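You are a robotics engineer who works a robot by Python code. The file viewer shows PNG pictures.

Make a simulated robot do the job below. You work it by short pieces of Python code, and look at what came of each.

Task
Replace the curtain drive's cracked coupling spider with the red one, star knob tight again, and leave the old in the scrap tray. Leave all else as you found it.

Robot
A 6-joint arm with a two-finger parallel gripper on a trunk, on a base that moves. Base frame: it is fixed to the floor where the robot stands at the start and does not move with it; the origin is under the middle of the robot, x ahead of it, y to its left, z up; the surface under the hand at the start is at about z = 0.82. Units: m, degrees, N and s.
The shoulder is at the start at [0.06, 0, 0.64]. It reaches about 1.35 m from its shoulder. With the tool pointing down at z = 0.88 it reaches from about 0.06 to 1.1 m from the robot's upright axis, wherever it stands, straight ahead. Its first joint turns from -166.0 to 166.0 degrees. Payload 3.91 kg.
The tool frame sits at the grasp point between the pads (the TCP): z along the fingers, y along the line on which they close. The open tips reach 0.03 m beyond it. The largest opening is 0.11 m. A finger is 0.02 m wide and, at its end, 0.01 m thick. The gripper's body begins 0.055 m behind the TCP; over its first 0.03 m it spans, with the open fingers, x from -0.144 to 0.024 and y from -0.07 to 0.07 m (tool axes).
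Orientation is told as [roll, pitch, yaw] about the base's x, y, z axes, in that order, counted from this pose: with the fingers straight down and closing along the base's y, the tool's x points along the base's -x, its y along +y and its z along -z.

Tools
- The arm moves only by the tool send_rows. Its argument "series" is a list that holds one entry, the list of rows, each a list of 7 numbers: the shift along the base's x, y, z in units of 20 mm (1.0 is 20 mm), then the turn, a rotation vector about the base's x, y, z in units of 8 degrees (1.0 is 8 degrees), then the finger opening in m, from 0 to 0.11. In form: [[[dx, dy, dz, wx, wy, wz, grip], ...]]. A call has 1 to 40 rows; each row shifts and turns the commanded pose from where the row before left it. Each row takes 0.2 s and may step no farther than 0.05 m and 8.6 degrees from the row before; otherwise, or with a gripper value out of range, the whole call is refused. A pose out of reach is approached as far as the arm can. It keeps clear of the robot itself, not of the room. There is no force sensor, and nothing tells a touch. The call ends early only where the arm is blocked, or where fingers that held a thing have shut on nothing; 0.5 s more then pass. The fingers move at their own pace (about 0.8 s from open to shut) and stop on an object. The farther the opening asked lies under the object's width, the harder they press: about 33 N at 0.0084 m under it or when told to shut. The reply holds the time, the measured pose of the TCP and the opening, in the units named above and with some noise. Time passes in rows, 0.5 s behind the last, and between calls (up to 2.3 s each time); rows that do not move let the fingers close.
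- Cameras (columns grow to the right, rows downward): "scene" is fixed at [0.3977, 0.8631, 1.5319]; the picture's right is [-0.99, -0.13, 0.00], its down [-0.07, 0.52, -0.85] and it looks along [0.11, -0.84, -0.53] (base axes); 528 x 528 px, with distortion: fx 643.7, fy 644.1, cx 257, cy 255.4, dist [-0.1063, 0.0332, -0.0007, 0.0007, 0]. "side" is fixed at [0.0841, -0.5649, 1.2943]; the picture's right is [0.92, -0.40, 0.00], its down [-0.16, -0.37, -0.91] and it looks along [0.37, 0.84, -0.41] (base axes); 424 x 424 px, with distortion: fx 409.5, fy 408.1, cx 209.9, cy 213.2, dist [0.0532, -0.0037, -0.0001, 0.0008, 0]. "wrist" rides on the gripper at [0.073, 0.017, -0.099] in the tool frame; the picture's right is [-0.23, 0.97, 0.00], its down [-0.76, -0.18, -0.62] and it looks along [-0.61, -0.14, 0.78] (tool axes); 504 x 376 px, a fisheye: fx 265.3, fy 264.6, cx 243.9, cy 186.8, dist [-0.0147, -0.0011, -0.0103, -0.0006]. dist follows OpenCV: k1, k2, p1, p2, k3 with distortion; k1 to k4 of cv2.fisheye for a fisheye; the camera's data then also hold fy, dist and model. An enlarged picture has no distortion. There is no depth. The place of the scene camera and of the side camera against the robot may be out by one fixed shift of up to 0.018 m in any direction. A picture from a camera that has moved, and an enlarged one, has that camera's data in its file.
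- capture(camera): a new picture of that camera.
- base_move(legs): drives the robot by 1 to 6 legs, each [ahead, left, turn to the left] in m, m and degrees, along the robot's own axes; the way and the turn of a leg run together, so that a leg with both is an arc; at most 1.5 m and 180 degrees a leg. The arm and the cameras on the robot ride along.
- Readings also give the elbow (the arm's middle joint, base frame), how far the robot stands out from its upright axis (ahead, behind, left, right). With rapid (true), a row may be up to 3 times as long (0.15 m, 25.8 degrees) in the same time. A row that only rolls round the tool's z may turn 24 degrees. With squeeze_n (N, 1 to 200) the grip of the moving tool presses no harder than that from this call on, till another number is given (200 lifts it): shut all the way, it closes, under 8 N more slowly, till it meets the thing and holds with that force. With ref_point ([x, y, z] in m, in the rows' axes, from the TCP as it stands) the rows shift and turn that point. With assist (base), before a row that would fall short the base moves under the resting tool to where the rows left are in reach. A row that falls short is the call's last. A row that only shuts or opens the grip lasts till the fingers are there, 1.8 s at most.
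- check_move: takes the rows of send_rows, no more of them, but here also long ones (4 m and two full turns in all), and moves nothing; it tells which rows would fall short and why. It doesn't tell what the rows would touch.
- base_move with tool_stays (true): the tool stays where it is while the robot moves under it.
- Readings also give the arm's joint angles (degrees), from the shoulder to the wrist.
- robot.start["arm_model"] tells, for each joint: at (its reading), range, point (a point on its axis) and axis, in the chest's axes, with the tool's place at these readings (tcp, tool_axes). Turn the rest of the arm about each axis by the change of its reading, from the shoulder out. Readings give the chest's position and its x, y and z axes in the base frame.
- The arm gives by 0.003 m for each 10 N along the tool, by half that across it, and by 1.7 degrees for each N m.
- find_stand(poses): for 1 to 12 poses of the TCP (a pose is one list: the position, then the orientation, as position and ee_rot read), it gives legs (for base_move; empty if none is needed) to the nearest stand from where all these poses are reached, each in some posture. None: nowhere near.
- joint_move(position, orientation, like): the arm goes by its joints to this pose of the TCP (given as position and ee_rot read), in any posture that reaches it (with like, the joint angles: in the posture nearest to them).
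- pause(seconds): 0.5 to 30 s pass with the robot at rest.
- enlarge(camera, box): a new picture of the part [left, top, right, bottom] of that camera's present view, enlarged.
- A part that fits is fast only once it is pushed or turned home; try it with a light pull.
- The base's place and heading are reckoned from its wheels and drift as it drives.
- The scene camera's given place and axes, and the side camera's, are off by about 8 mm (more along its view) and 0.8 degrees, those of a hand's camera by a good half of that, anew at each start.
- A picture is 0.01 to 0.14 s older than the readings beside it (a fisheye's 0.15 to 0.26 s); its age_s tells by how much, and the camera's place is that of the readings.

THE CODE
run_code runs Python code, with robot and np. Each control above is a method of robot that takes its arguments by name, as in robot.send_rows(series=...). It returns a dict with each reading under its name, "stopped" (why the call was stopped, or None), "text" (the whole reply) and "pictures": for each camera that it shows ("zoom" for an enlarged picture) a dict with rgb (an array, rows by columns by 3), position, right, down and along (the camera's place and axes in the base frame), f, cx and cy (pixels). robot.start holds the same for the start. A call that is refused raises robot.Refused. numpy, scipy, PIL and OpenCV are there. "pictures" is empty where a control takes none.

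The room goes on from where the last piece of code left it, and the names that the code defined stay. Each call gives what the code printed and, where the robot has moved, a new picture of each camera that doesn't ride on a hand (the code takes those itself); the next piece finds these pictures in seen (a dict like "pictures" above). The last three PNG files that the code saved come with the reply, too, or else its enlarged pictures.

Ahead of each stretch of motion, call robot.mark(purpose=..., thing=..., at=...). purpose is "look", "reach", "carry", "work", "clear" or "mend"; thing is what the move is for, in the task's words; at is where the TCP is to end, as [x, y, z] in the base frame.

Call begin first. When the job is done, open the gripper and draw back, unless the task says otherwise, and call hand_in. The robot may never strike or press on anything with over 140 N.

Request:
begin()

```text
The code runs in /workdir/runs/start0.
t: 0.0
position: [0.305, 0.5111, 1.2026]
ee_rot: [-0.1, 0.1, 0.0]
gripper_width: 0.11
joint angles: [-64.6, -0.4, 0.0, 76.5, 0.0, 103.8, 64.6]
elbow: [0.0795, 0.04, 1.2321]
robot x, y, heading: [-0.0015, 0.0001, 0.2]
stands out: [0.449, 0.305, 0.581, 0.305]
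chest position: [0.0612, 0.0003, 0.6394]
chest axes: [[1.0, 0.0, -0.0018], [0.0, 1.0, -0.0018], [0.0018, 0.0018, 1.0]]
at 0 s; pictures: scene, side
```

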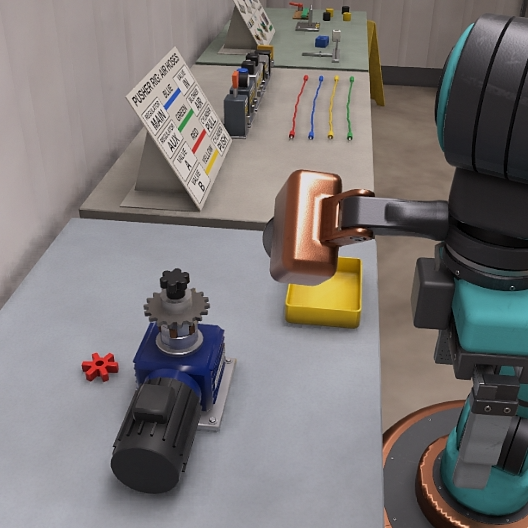

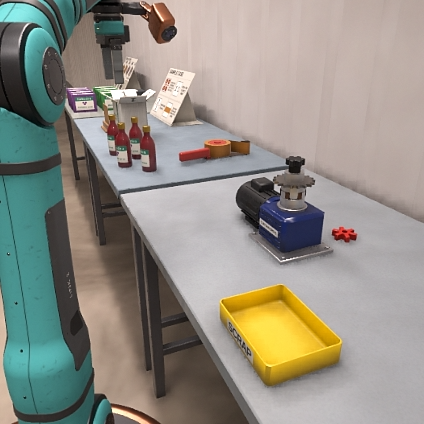

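```python
from PIL import Image
import cv2
print(robot.start.keys())
print(robot.start['arm_model'])
for k,v in robot.start['pictures'].items():
    print(k,{a:b for a,b in v.items() if a!='rgb'})
z1=robot.enlarge(camera='scene',box=[125,255,235,365])
z2=robot.enlarge(camera='side',box=[255,145,335,225])
w=robot.capture(camera='wrist')
print(z1['text'])
for n,z in [('a',z1),('b',z2)]:
    p=z['pictures']['zoom']; print({a:b for a,b in p.items() if a!='rgb'},p['rgb'].shape)
    Image.fromarray(p['rgb']).save(n+'.png')
p=w['pictures']['wrist'];print({a:b for a,b in p.items() if a!='rgb'})
Image.fromarray(p['rgb']).save('c.png')
```

```text
dict_keys(['stopped', 'text', 't', 'position', 'ee_rot', 'gripper_width', 'joint angles', 'elbow', 'robot x, y, heading', 'stands out', 'chest position', 'chest axes', 'pictures', 'arm_model'])
{'at': [-64.57, -0.36, 0.0, 76.49, 0.0, 103.79, 64.59], 'range': [[-164.0, 164.0], [-84.0, 118.0], [0.0, 0.0], [2.0, 147.0], [-164.0, 164.0], [-115.0, 115.0], [-172.0, 172.0]], 'point': [[-0.0009, -0.0009, -0.1494], [-0.0011, -0.0011, 0.0006], [-0.0019, -0.0025, 0.1785], [0.016, 0.0362, 0.5938], [0.0841, 0.1796, 0.6811], [0.239, 0.5057, 0.7711], [0.2392, 0.5059, 0.7011]], 'axis': [[0.0018, 0.0018, -1.0], [-0.9031, 0.4293, -0.0009], [0.0, 0.0, 0.0], [-0.9031, 0.4293, -0.0009], [0.4164, 0.8764, 0.2421], [-0.9031, 0.4293, -0.0009], [0.0025, 0.0031, -1.0]], 'slides': [False, False, False, False, False, False, False], 'tcp': [0.2395, 0.5063, 0.5661], 'tool_axes': [[-1.0, 0.0003, -0.0025], [0.0003, 1.0, 0.0031], [0.0025, 0.0031, -1.0]]}
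scene {'position': array([0.3977, 0.8631, 1.5319]), 'right': array([-0.9919, -0.1268,  0.    ]), 'down': array([-0.067 ,  0.5244, -0.8489]), 'along': array([ 0.1076, -0.842 , -0.5286]), 'f': 643.7, 'cx': 257.0, 'cy': 255.4, 'fy': 644.1, 'dist': array([-0.1063,  0.0332, -0.0007,  0.0007,  0.    ]), 'model': 'radial', 'age_s': 0.124}
wrist {'position': array([0.2298, 0.5257, 1.3015]), 'right': array([ 0.2269,  0.9739, -0.0018]), 'down': array([ 0.763 , -0.1767,  0.6218]), 'along': array([ 0.6053, -0.1424, -0.7832]), 'f': 265.3, 'cx': 243.9, 'cy': 186.8, 'fy': 264.6, 'dist': array([-0.0147, -0.0011, -0.0103, -0.0006]), 'model': 'fisheye', 'age_s': 0.183}
side {'position': array([ 0.0841, -0.5649,  1.2943]), 'right': array([ 0.9151, -0.4032,  0.    ]), 'down': array([-0.1644, -0.373 , -0.9131]), 'along': array([ 0.3682,  0.8356, -0.4076]), 'f': 409.5, 'cx': 209.9, 'cy': 213.2, 'fy': 408.1, 'dist': array([ 0.0532, -0.0037, -0.0001,  0.0008,  0.    ]), 'model': 'radial', 'age_s': 0.13}
4.75 times; it has an f, cx and cy of its own
{'position': array([0.3977, 0.8631, 1.5319]), 'right': array([-0.9919, -0.1268,  0.    ]), 'down': array([-0.067 ,  0.5244, -0.8489]), 'along': array([ 0.1076, -0.842 , -0.5286]), 'f': 3060.2, 'cx': 632.7, 'cy': 2.4, 'age_s': 0.124} (528, 528, 3)
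{'position': array([ 0.0841, -0.5649,  1.2943]), 'right': array([ 0.9151, -0.4032,  0.    ]), 'down': array([-0.1644, -0.373 , -0.9131]), 'along': array([ 0.3682,  0.8356, -0.4076]), 'f': 2167.1, 'cx': -236.3, 'cy': 361.3, 'age_s': 0.13} (424, 424, 3)
{'position': array([0.2298, 0.5257, 1.3015]), 'right': array([ 0.2269,  0.9739, -0.0018]), 'down': array([ 0.763 , -0.1767,  0.6218]), 'along': array([ 0.6053, -0.1424, -0.7832]), 'f': 265.3, 'cx': 243.9, 'cy': 186.8, 'fy': 264.6, 'dist': array([-0.0147, -0.0011, -0.0103, -0.0006]), 'model': 'fisheye', 'age_s': 0.183}
at 0 s; pictures: a.png, b.png, c.png
```

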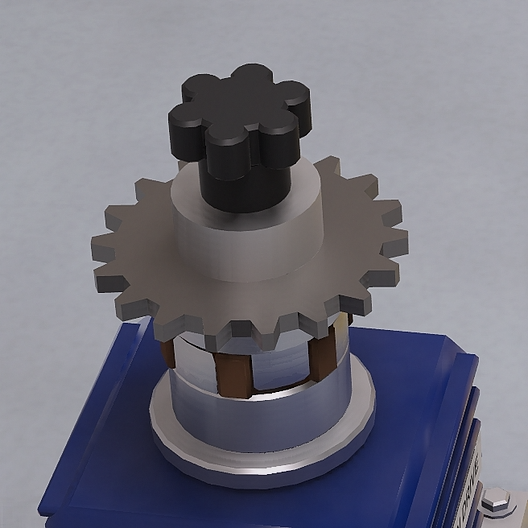

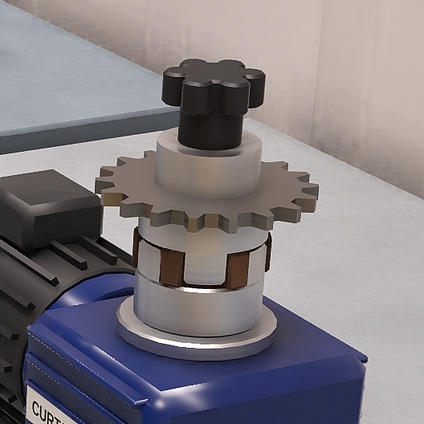

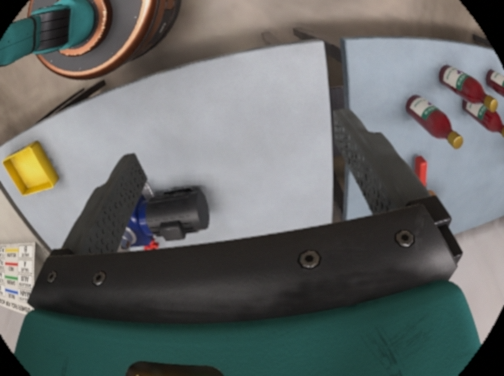

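```python
from scipy.spatial.transform import Rotation as Rot
from PIL import ImageDraw
def Rm(p): return np.array([p['right'],p['down'],p['along']])
def ray(p,u,v):
    K=np.array([[p['f'],0,p['cx']],[0,p.get('fy',p['f']),p['cy']],[0,0,1.]])
    pt=np.array([[[u,v]]],float)
    m=p.get('model')
    if m=='fisheye': n=cv2.fisheye.undistortPoints(pt,K,np.array(p['dist'],float))[0,0]
    elif m=='radial': n=cv2.undistortPoints(pt,K,np.array(p['dist'],float))[0,0]
    else: n=np.array([(u-K[0,2])/K[0,0],(v-K[1,2])/K[1,1]])
    d=Rm(p).T@np.array([n[0],n[1],1.]); return np.array(p['position'],float),d/np.linalg.norm(d)
def proj(p,X):
    X=np.atleast_2d(np.array(X,float)); c=(X-p['position'])@Rm(p).T
    K=np.array([[p['f'],0,p['cx']],[0,p.get('fy',p['f']),p['cy']],[0,0,1.]])
    m=p.get('model')
    if m=='fisheye': o=cv2.fisheye.projectPoints(c[None],np.zeros(3),np.zeros(3),K,np.array(p['dist'],float))[0][0]
    else: o=cv2.projectPoints(c,np.zeros(3),np.zeros(3),K,np.array(p['dist'],float) if m=='radial' else None)[0][:,0]
    return o
def tri(*obs):
    A=np.zeros((3,3));b=np.zeros(3);rs=[]
    for p,u,v in obs:
        o,d=ray(p,u,v);M=np.eye(3)-np.outer(d,d);A+=M;b+=M@o;rs.append((o,M))
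    X=np.linalg.solve(A,b); return X,[float(np.linalg.norm(M@(X-o))) for o,M in rs]
def onz(p,u,v,z):
    o,d=ray(p,u,v);return o+d*(z-o[2])/d[2]
np.set_printoptions(precision=4,suppress=True)
A=z1['pictures']['zoom'];B=z2['pictures']['zoom']
print('knob top',tri((A,240,101),(B,214,71)))
S0=robot.start['pictures']['scene'];D0=robot.start['pictures']['side']
print('red',tri((S0,100,363),(D0,344,231)))
def zoom(cam,box,name=None,scale=1):
    p=robot.enlarge(camera=cam,box=box)['pictures']['zoom']
    if name:
        im=Image.fromarray(p['rgb'])
        if scale!=1: im=im.resize((int(im.width*scale),int(im.height*scale)),Image.LANCZOS)
        im.save(name)
    return p
RA=zoom('scene',[56,322,144,410],'a.png')
RB=zoom('side',[309,198,379,268],'b.png')
G=zoom('side',[80,0,190,110],'c.png')
```

```text
knob top (array([0.6023, 0.1497, 1.0406]), [0.001062035855785673, 0.0010620358557856036])
red (array([0.7454, 0.1257, 0.8457]), [0.00024113812331163833, 0.00024113812331185244])
at 0 s; pictures: a.png, b.png, c.png
```

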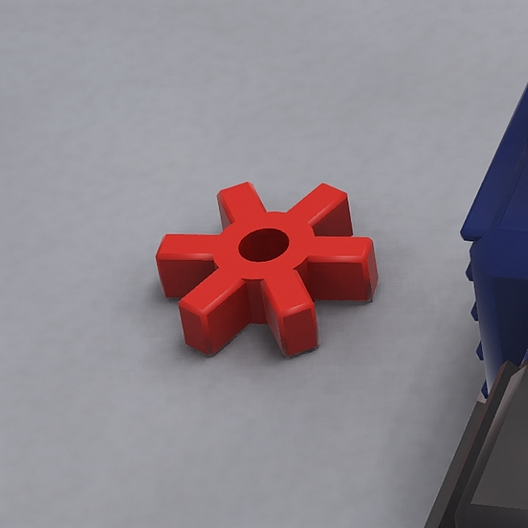

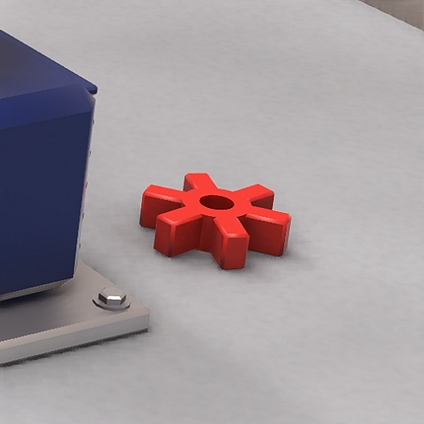

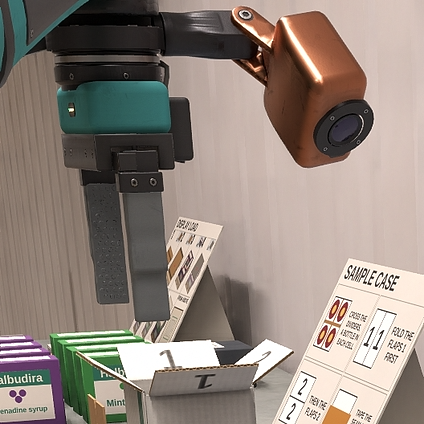

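```python
def toolR(rpy): return Rot.from_euler('xyz',rpy,degrees=True).as_matrix()@np.diag([-1.,1,-1])
st=robot.start
def fingerpts(st,tip=0.03):
    R=toolR(st['ee_rot']);P=np.array(st['position']);w=st['gripper_width']/2
    out=[]
    for s in (1,-1):
        for y in (w,w+0.01):
            for x in (0.01,-0.01):
                out.append(P+R@np.array([x,s*y,tip]))
    return np.array(out)
def overlay(p,pts,name,scale=2,col=(0,255,0),lines=None):
    im=Image.fromarray(p['rgb']).resize((p['rgb'].shape[1]*scale,p['rgb'].shape[0]*scale),Image.LANCZOS)
    d=ImageDraw.Draw(im)
    if pts is not None and len(pts):
        for i,(u,v) in enumerate(proj(p,pts)):
            u=(u+.5)*scale-.5;v=(v+.5)*scale-.5
            d.ellipse([u-2,v-2,u+2,v+2],outline=col)
    for L in (lines or []):
        q=(proj(p,L)+.5)*scale-.5
        d.line([tuple(a) for a in q],fill=col,width=1)
    im.save(name)
FA0=zoom('scene',[420,390,528,498]);FB0=zoom('side',[80,25,150,95])
overlay(FA0,fingerpts(st),'a.png');overlay(FB0,fingerpts(st),'b.png')
print(proj(FA0,fingerpts(st))*2,proj(FB0,fingerpts(st))*2)
T=zoom('side',[205,140,365,300],'c.png',2)
```

```text
[[ 409.3171  903.3483]
 [ 127.7881  874.5637]
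 [ 429.9472 1020.2406]
 [ 142.7117  990.2833]
 [ 226.3011 -133.6385]
 [  -4.7354 -153.0405]
 [ 212.832  -209.9563]
 [ -14.4979 -228.7403]] [[345.4964 670.2043]
 [438.5689 666.1314]
 [336.34   665.4842]
 [428.7592 661.4747]
 [456.5282 727.4399]
 [557.4402 722.5601]
 [467.6643 733.1804]
 [569.3542 728.2156]]
at 0 s; pictures: a.png, b.png, c.png
```

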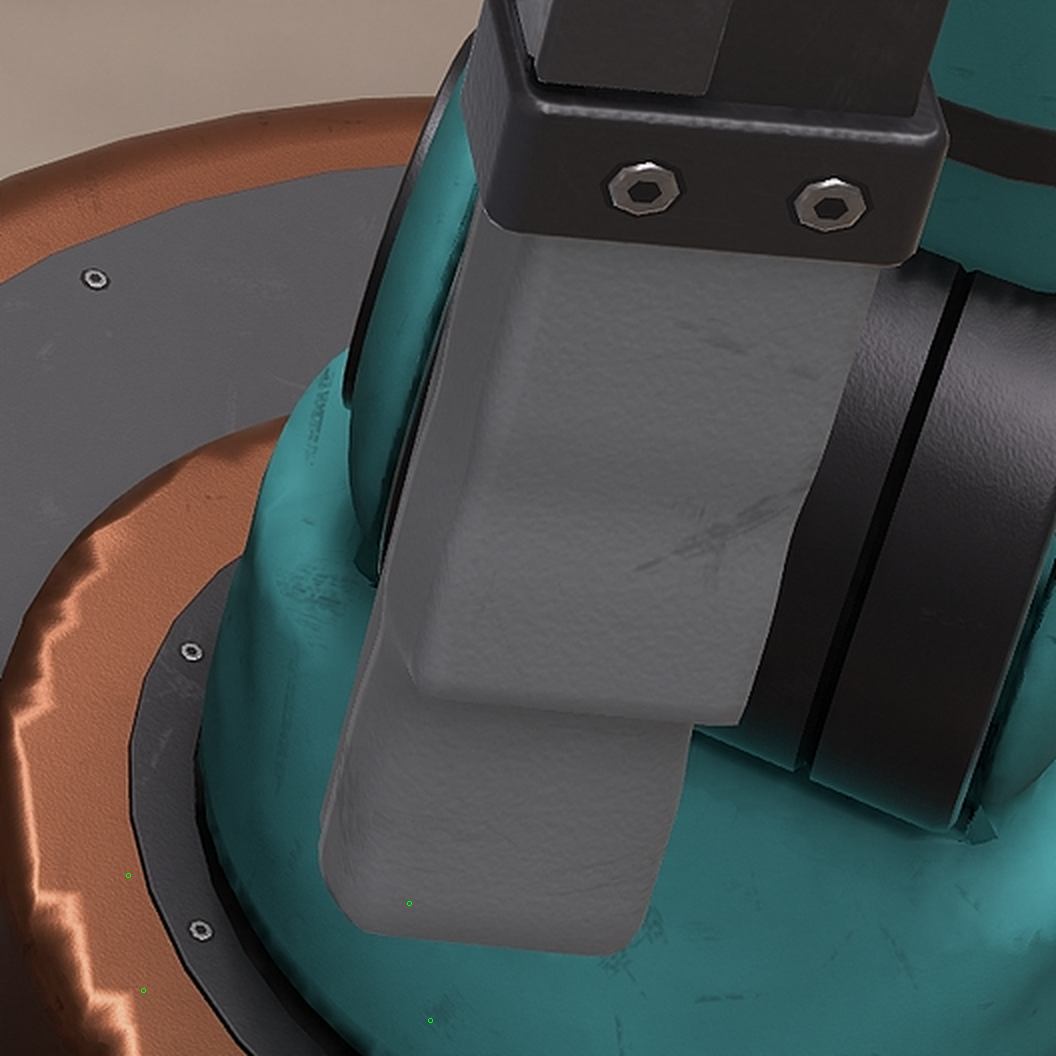

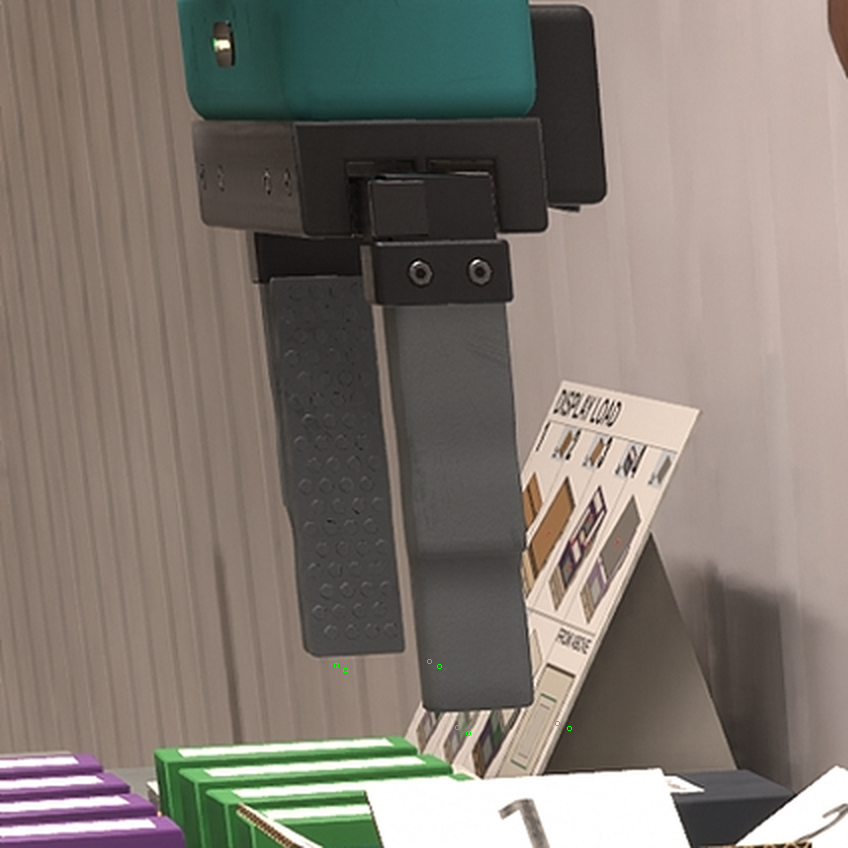

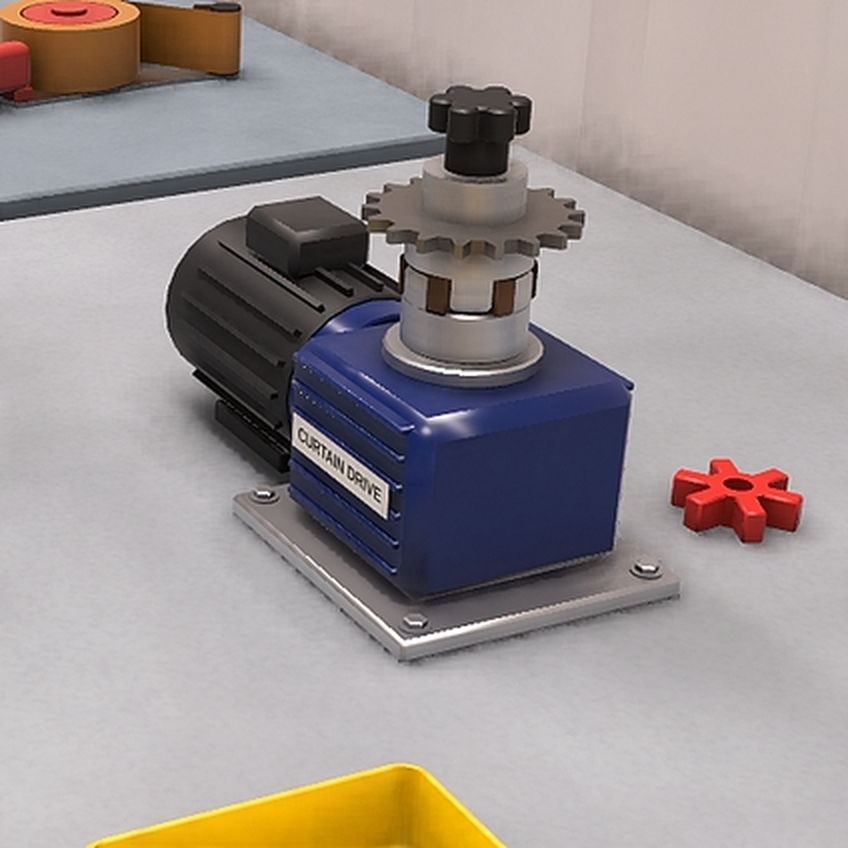

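```python
kc,_=tri((A,240,102),(B,214,71))
for uv in [(200,85),(253,74),(294,92),(283,122),(227,133),(186,114)]:
    q=onz(A,*uv,kc[2])-onz(A,240,103,kc[2]);print(np.hypot(*q[:2]),np.degrees(np.arctan2(q[1],q[0]))%60)
rc,e=tri((RA,263.5,244),(RB,217,202));print(rc,e)
for uv in [(234,186),(335,188),(372,247),(297,309),(192,308),(160,247)]:
    q=onz(RA,*uv,rc[2])-onz(RA,263.5,244,rc[2]);print(np.hypot(*q[:2]),np.degrees(np.arctan2(q[1],q[0])))
print('red bottom',tri((RA,374,298),(RB,140,226)))
print('tray rim',[onz(D0,*uv,0.865) for uv in [(218,299),(284,283),(343,343),(268,368)]])
print('tray rim',[onz(S0,*uv,0.865) for uv in [(361,258),(361,311),(285,306)]])
print('plate',[onz(T,u/2,v/2,0.83) for u,v in [(233,515),(402,662),(681,598)]])
def circ(c,r,z=None,n=60):
    a=np.linspace(0,2*np.pi,n);c=np.array(c,float)
    return np.c_[c[0]+r*np.cos(a),c[1]+r*np.sin(a),np.full(n,c[2] if z is None else z)]
KA=zoom('scene',[132,262,220,350]);KB=zoom('side',[259,148,329,218])
L=[circ(kc,0.0205),circ(kc,0.0205,kc[2]-0.013),circ(kc,0.0135,kc[2]-0.031),circ(kc,0.022,kc[2]-0.031),circ(kc,0.022,kc[2]-0.049),circ(kc,0.047,kc[2]-0.049),circ(kc,0.0275,kc[2]-0.072),circ(kc,0.0275,kc[2]-0.088),circ(kc,0.0275,kc[2]-0.108)]
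overlay(KA,None,'a.png',lines=L);overlay(KB,None,'b.png',lines=L)
```

```text
0.01578730999038259 30.664045970417178
0.015406908257429769 29.2829996402739
0.016098110863908704 28.154752685748946
0.01653887346262547 31.12344733311295
0.015459127718941612 29.7507114123583
0.01592253722199423 28.154752685747635
[0.7468 0.1247 0.8448] [0.00023424990272750675, 0.00023424990272790454]
0.027541173038285318 -53.8379492755886
0.027726499033754383 -115.65598050180353
0.029964810885872672 -175.05172888616755
0.029665355622639975 126.36130141301605
0.029030405192819343 68.88382585757971
0.028085917837832135 9.777983926545602
red bottom (array([0.7147, 0.1323, 0.8364]), [0.0005687415960990387, 0.0005687415960991051])
tray rim [array([ 0.3361, -0.0279,  0.865 ]), array([ 0.4691, -0.0319,  0.865 ]), array([ 0.4613, -0.2012,  0.865 ]), array([ 0.3327, -0.1998,  0.865 ])]
tray rim [array([ 0.3309, -0.2154,  0.865 ]), array([ 0.3324, -0.0419,  0.865 ]), array([ 0.464 , -0.0401,  0.865 ])]
plate [array([0.5315, 0.2164, 0.83  ]), array([0.532 , 0.0735, 0.83  ]), array([0.6712, 0.0699, 0.83  ])]
at 0 s; pictures: a.png, b.png
```

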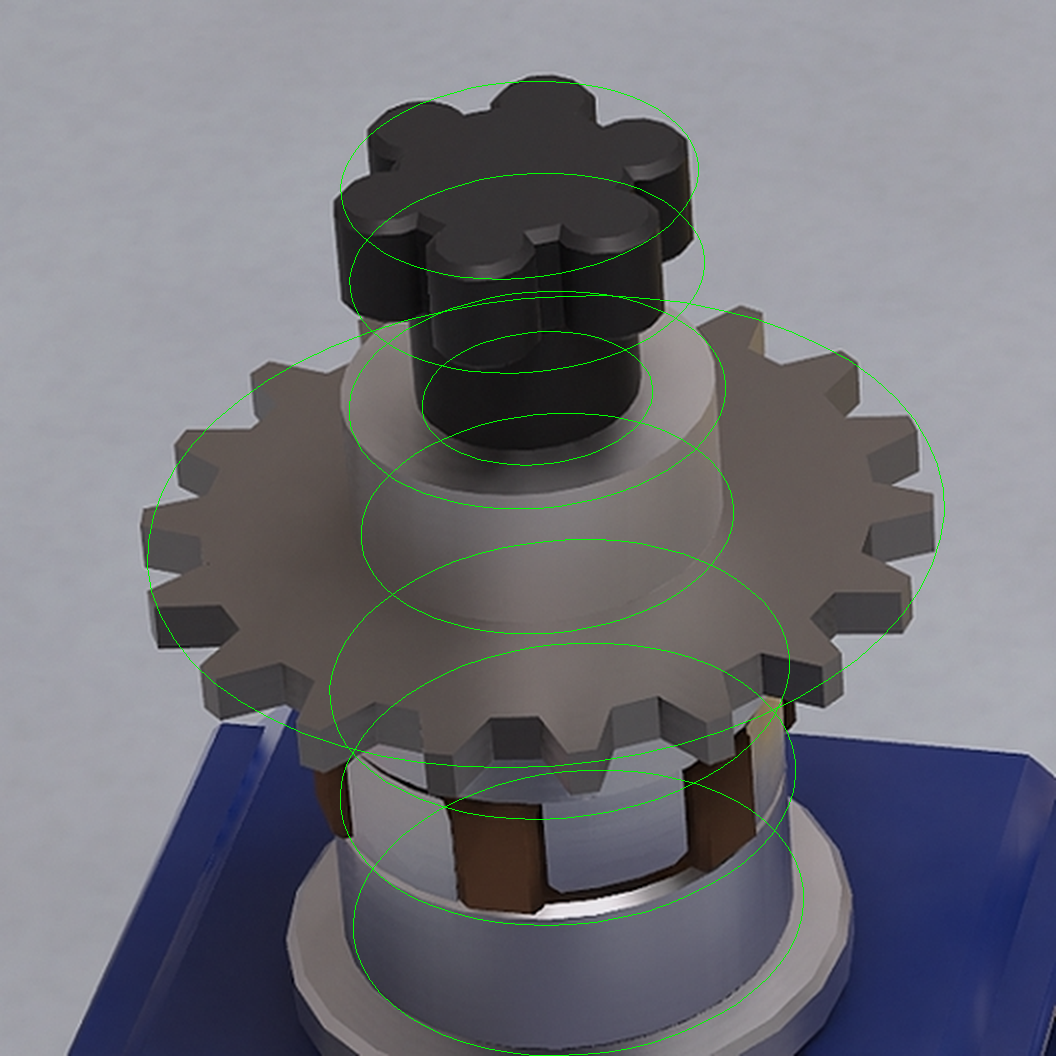

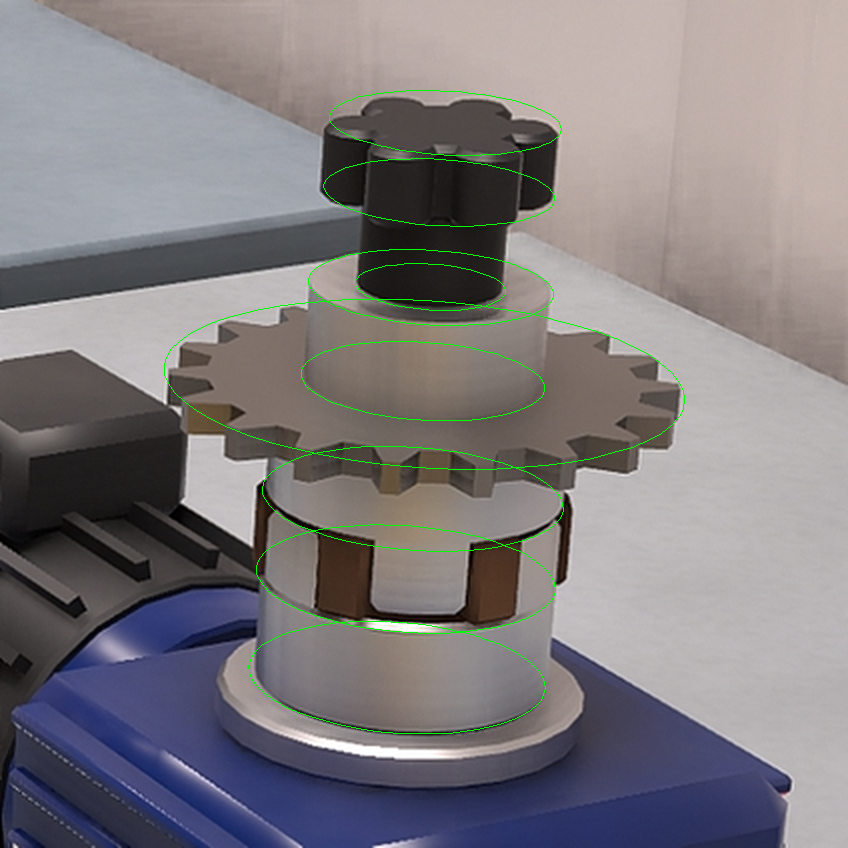

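```python
CMD={'p':np.array(st['position'],float),'yaw':0.0,'g':0.11}
LOG=[]
def prof(n,ramp=0.3):
    t=(np.arange(n)+.5)/n
    v=np.minimum(1,np.minimum(t,1-t)/ramp+0.08) if n>2 else np.ones(n)
    return np.r_[0,np.cumsum(v)/v.sum()]
def plan(pts,yaw=None,g=None,vmax=0.04,wmax=8.3,n=None,yspan=(0,1),gspan=(0,1),rnd=0.03,ramp=0.25,start=None):
    """rows along a polyline with rounded corners; yaw and grip blend on the way"""
    c=start or CMD
    P=[np.array(c['p'],float)]+[np.array(q,float) for q in pts]
    Q=[P[0]]
    for i in range(1,len(P)-1):
        a,b,d=P[i-1],P[i],P[i+1];la=np.linalg.norm(b-a);ld=np.linalg.norm(d-b)
        p0=b+(a-b)/la*min(rnd,la*.5);p1=b+(d-b)/ld*min(rnd,ld*.5)
        for t in np.linspace(0,1,12):Q.append((1-t)**2*p0+2*t*(1-t)*b+t*t*p1)
    Q.append(P[-1]);Q=np.array(Q)
    s=np.r_[0,np.cumsum(np.linalg.norm(np.diff(Q,axis=0),axis=1))];Ltot=s[-1]
    yaw=c['yaw'] if yaw is None else yaw;g=c['g'] if g is None else g
    N=n or 1
    while True:
        f=prof(N,ramp)
        X=np.c_[[np.interp(f*Ltot,s,Q[:,k]) for k in range(3)]].T if Ltot>1e-9 else np.repeat(Q[:1],N+1,0)
        Y=c['yaw']+(yaw-c['yaw'])*np.clip((f-yspan[0])/(yspan[1]-yspan[0]),0,1)
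        Gs=c['g']+(g-c['g'])*np.clip((f-gspan[0])/(gspan[1]-gspan[0]),0,1)
        if np.linalg.norm(np.diff(X,axis=0),axis=1).max()<=vmax and np.abs(np.diff(Y)).max()<=wmax:break
        N+=1
    rows=[[*map(float,(X[i+1]-X[i])/0.02),0.,0.,float((Y[i+1]-Y[i])/8),float(Gs[i+1])] for i in range(N)]
    return rows
def after(rows,start=None):
    c=start or CMD;r=np.array(rows)
    return {'p':c['p']+r[:,:3].sum(0)*0.02,'yaw':c['yaw']+r[:,5].sum()*8,'g':float(r[-1,6])}
def send(rows,**kw):
    global last
    for i in range(0,len(rows),40):
        ch=rows[i:i+40]
        last=robot.send_rows(series=[ch],**kw)
        CMD.update(after(ch))
        LOG.append((dict(CMD),{k:v for k,v in last.items() if k!='pictures'}))
        print('t',last['t'],'n',len(ch),'cmd',CMD['p'],round(CMD['yaw'],1),'| pos',last['position'],last['ee_rot'],'w',last['gripper_width'],'J7',last['joint angles'][-1],'stop',last['stopped'])
        if last['stopped']: print(last['text']);break
    return last
rows=plan([[0.613,0.158,1.105]],yaw=-150,g=0.07,ramp=0.15)
print(len(rows),robot.check_move(series=[rows])['text'])
print(robot.check_move(series=[rows+[[0,0,-3,0,0,0,0.07]]+[[0,0,0,0,0,3,0.07]]*13])['text'])
```

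```text
21 every row is in reach
every row is in reach
at 0 s; pictures: scene, side
```

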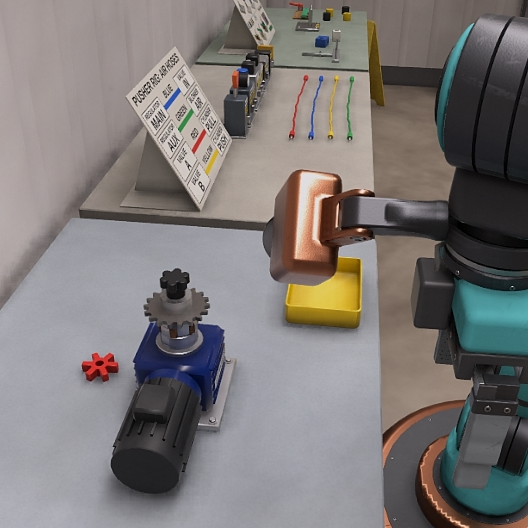

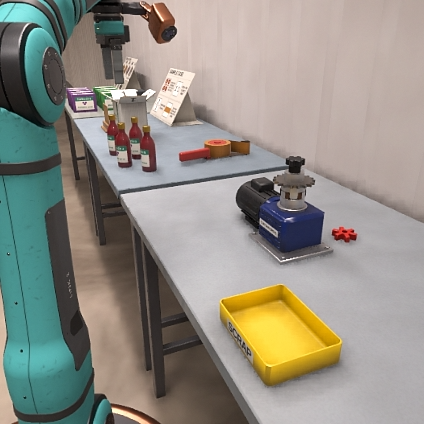

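```python
robot.mark(purpose='reach',thing='star knob',at=[0.613,0.158,1.04])
s1=send(rows)
FA1=zoom('scene',[110,150,240,280]);FB1=zoom('side',[255,75,345,165])
overlay(FA1,fingerpts(s1),'a.png');overlay(FB1,fingerpts(s1),'b.png')
W1=robot.capture(camera='wrist')['pictures']['wrist'];overlay(W1,fingerpts(s1),'c.png')
```

```text
t 5.5 n 21 cmd [0.613 0.158 1.105] -150.0 | pos [0.6109, 0.1547, 1.1067] [-0.1, 0.1, -150.1] w 0.0707 J7 165.9 stop None
at 5 s; pictures: scene, side, a.png, b.png, c.png
```

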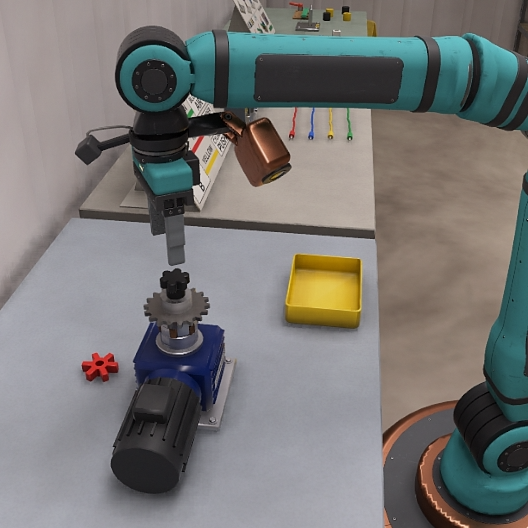

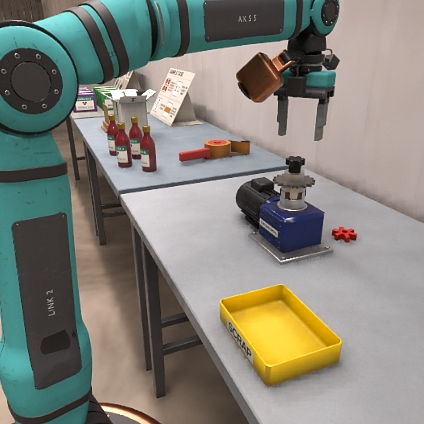

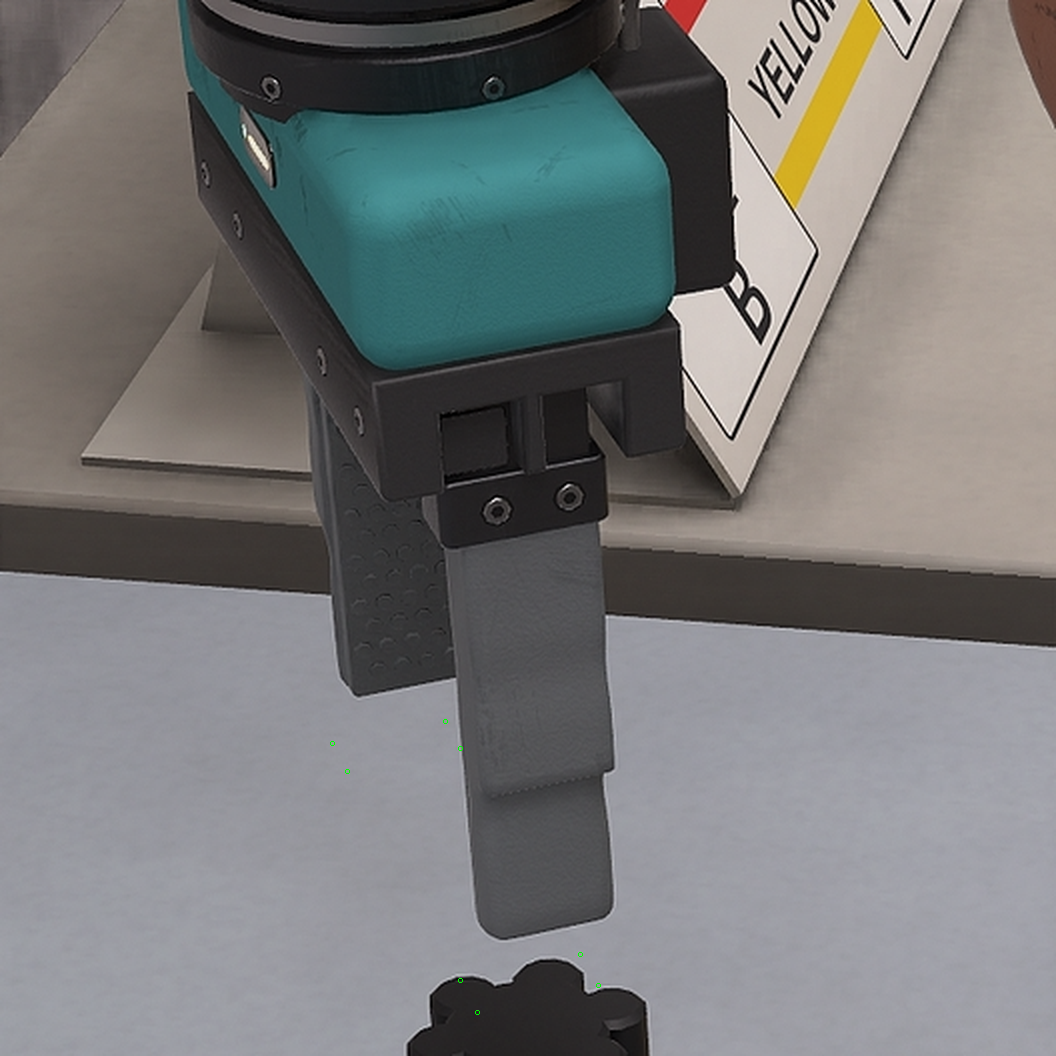

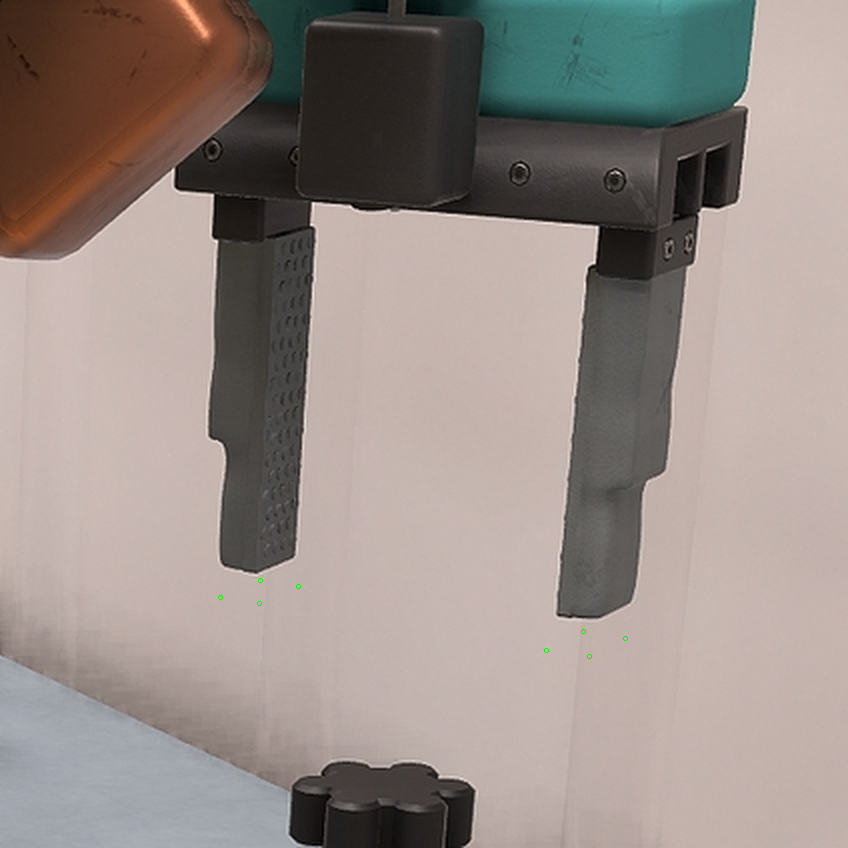

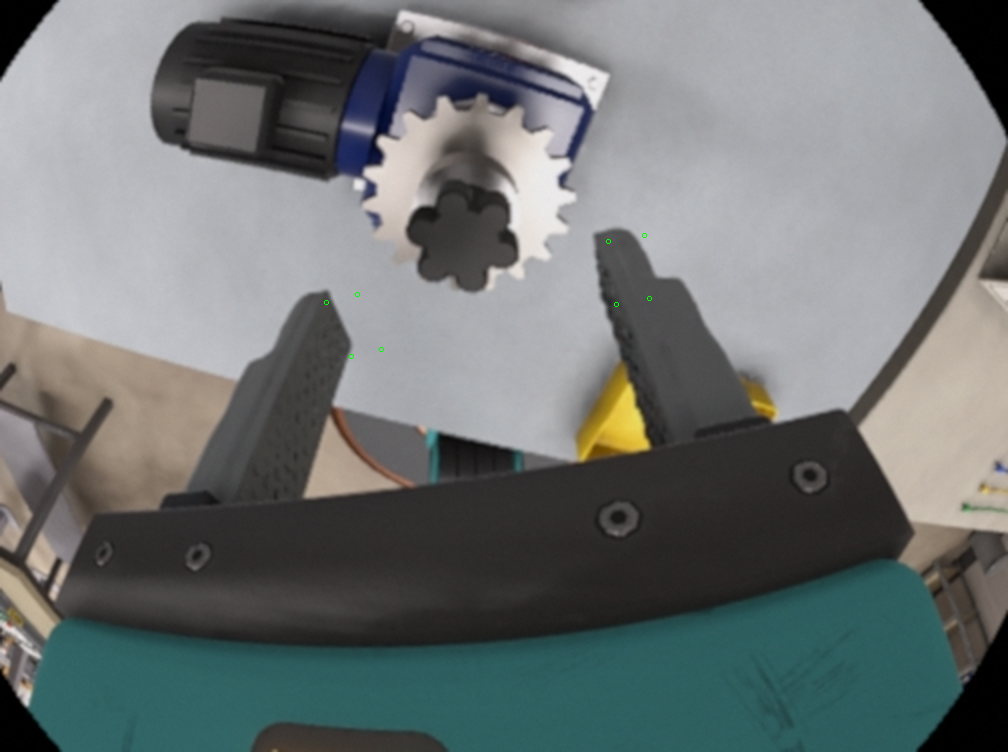

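```python
ps=[]
for i in range(6):
    c=robot.capture(camera='wrist');ps.append(c['pictures']['wrist']['position'])
print(c.keys(),c['text']);print(np.array(ps))
print(s1['text'])
WZ1=zoom('wrist',[160,0,320,160],'a.png',2)
print({a:b for a,b in WZ1.items() if a!='rgb'},WZ1['rgb'].shape)
WZ2=zoom('wrist',[130,90,350,220],'b.png',2)
print({a:b for a,b in WZ2.items() if a!='rgb'},WZ2['rgb'].shape)
PA=zoom('scene',[160,345,250,435],'c.png',2)
```

```text
dict_keys(['stopped', 'text', 'taken', 'pictures']) taken
[[0.6823 0.1758 1.2048]
 [0.6823 0.1758 1.2048]
 [0.6823 0.1758 1.2048]
 [0.6823 0.1758 1.2048]
 [0.6823 0.1758 1.2048]
 [0.6823 0.1758 1.2048]]
t: 5.5
position: [0.6109, 0.1547, 1.1067]
ee_rot: [-0.1, 0.1, -150.1]
gripper_width: 0.0707
joint angles: [-15.7, -2.1, 0.0, 88.6, 0.0, 93.3, 165.9]
elbow: [0.0839, 0.0055, 1.2316]
joints allow a turn about the tool's z of: [0.0, -330.0]
robot x, y, heading: [-0.0015, 0.0001, 0.2]
stands out: [0.707, 0.305, 0.305, 0.305]
chest position: [0.0615, 0.0002, 0.6392]
chest axes: [[1.0, 0.0, -0.0026], [0.0, 1.0, -0.0005], [0.0026, 0.0005, 1.0]]
{'position': array([0.6823, 0.1758, 1.2048]), 'right': array([ 0.287 , -0.9579, -0.0012]), 'down': array([-0.7503, -0.2255,  0.6214]), 'along': array([-0.5956, -0.1774, -0.7834]), 'f': 625.2, 'cx': 264.6, 'cy': 567.4, 'age_s': 0.193} (504, 504, 3)
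{'position': array([0.6823, 0.1758, 1.2048]), 'right': array([ 0.287 , -0.9579, -0.0012]), 'down': array([-0.7503, -0.2255,  0.6214]), 'along': array([-0.5956, -0.1774, -0.7834]), 'f': 541.1, 'cx': 262.0, 'cy': 326.9, 'age_s': 0.193} (504, 504, 3)
at 5 s; pictures: a.png, b.png, c.png
```

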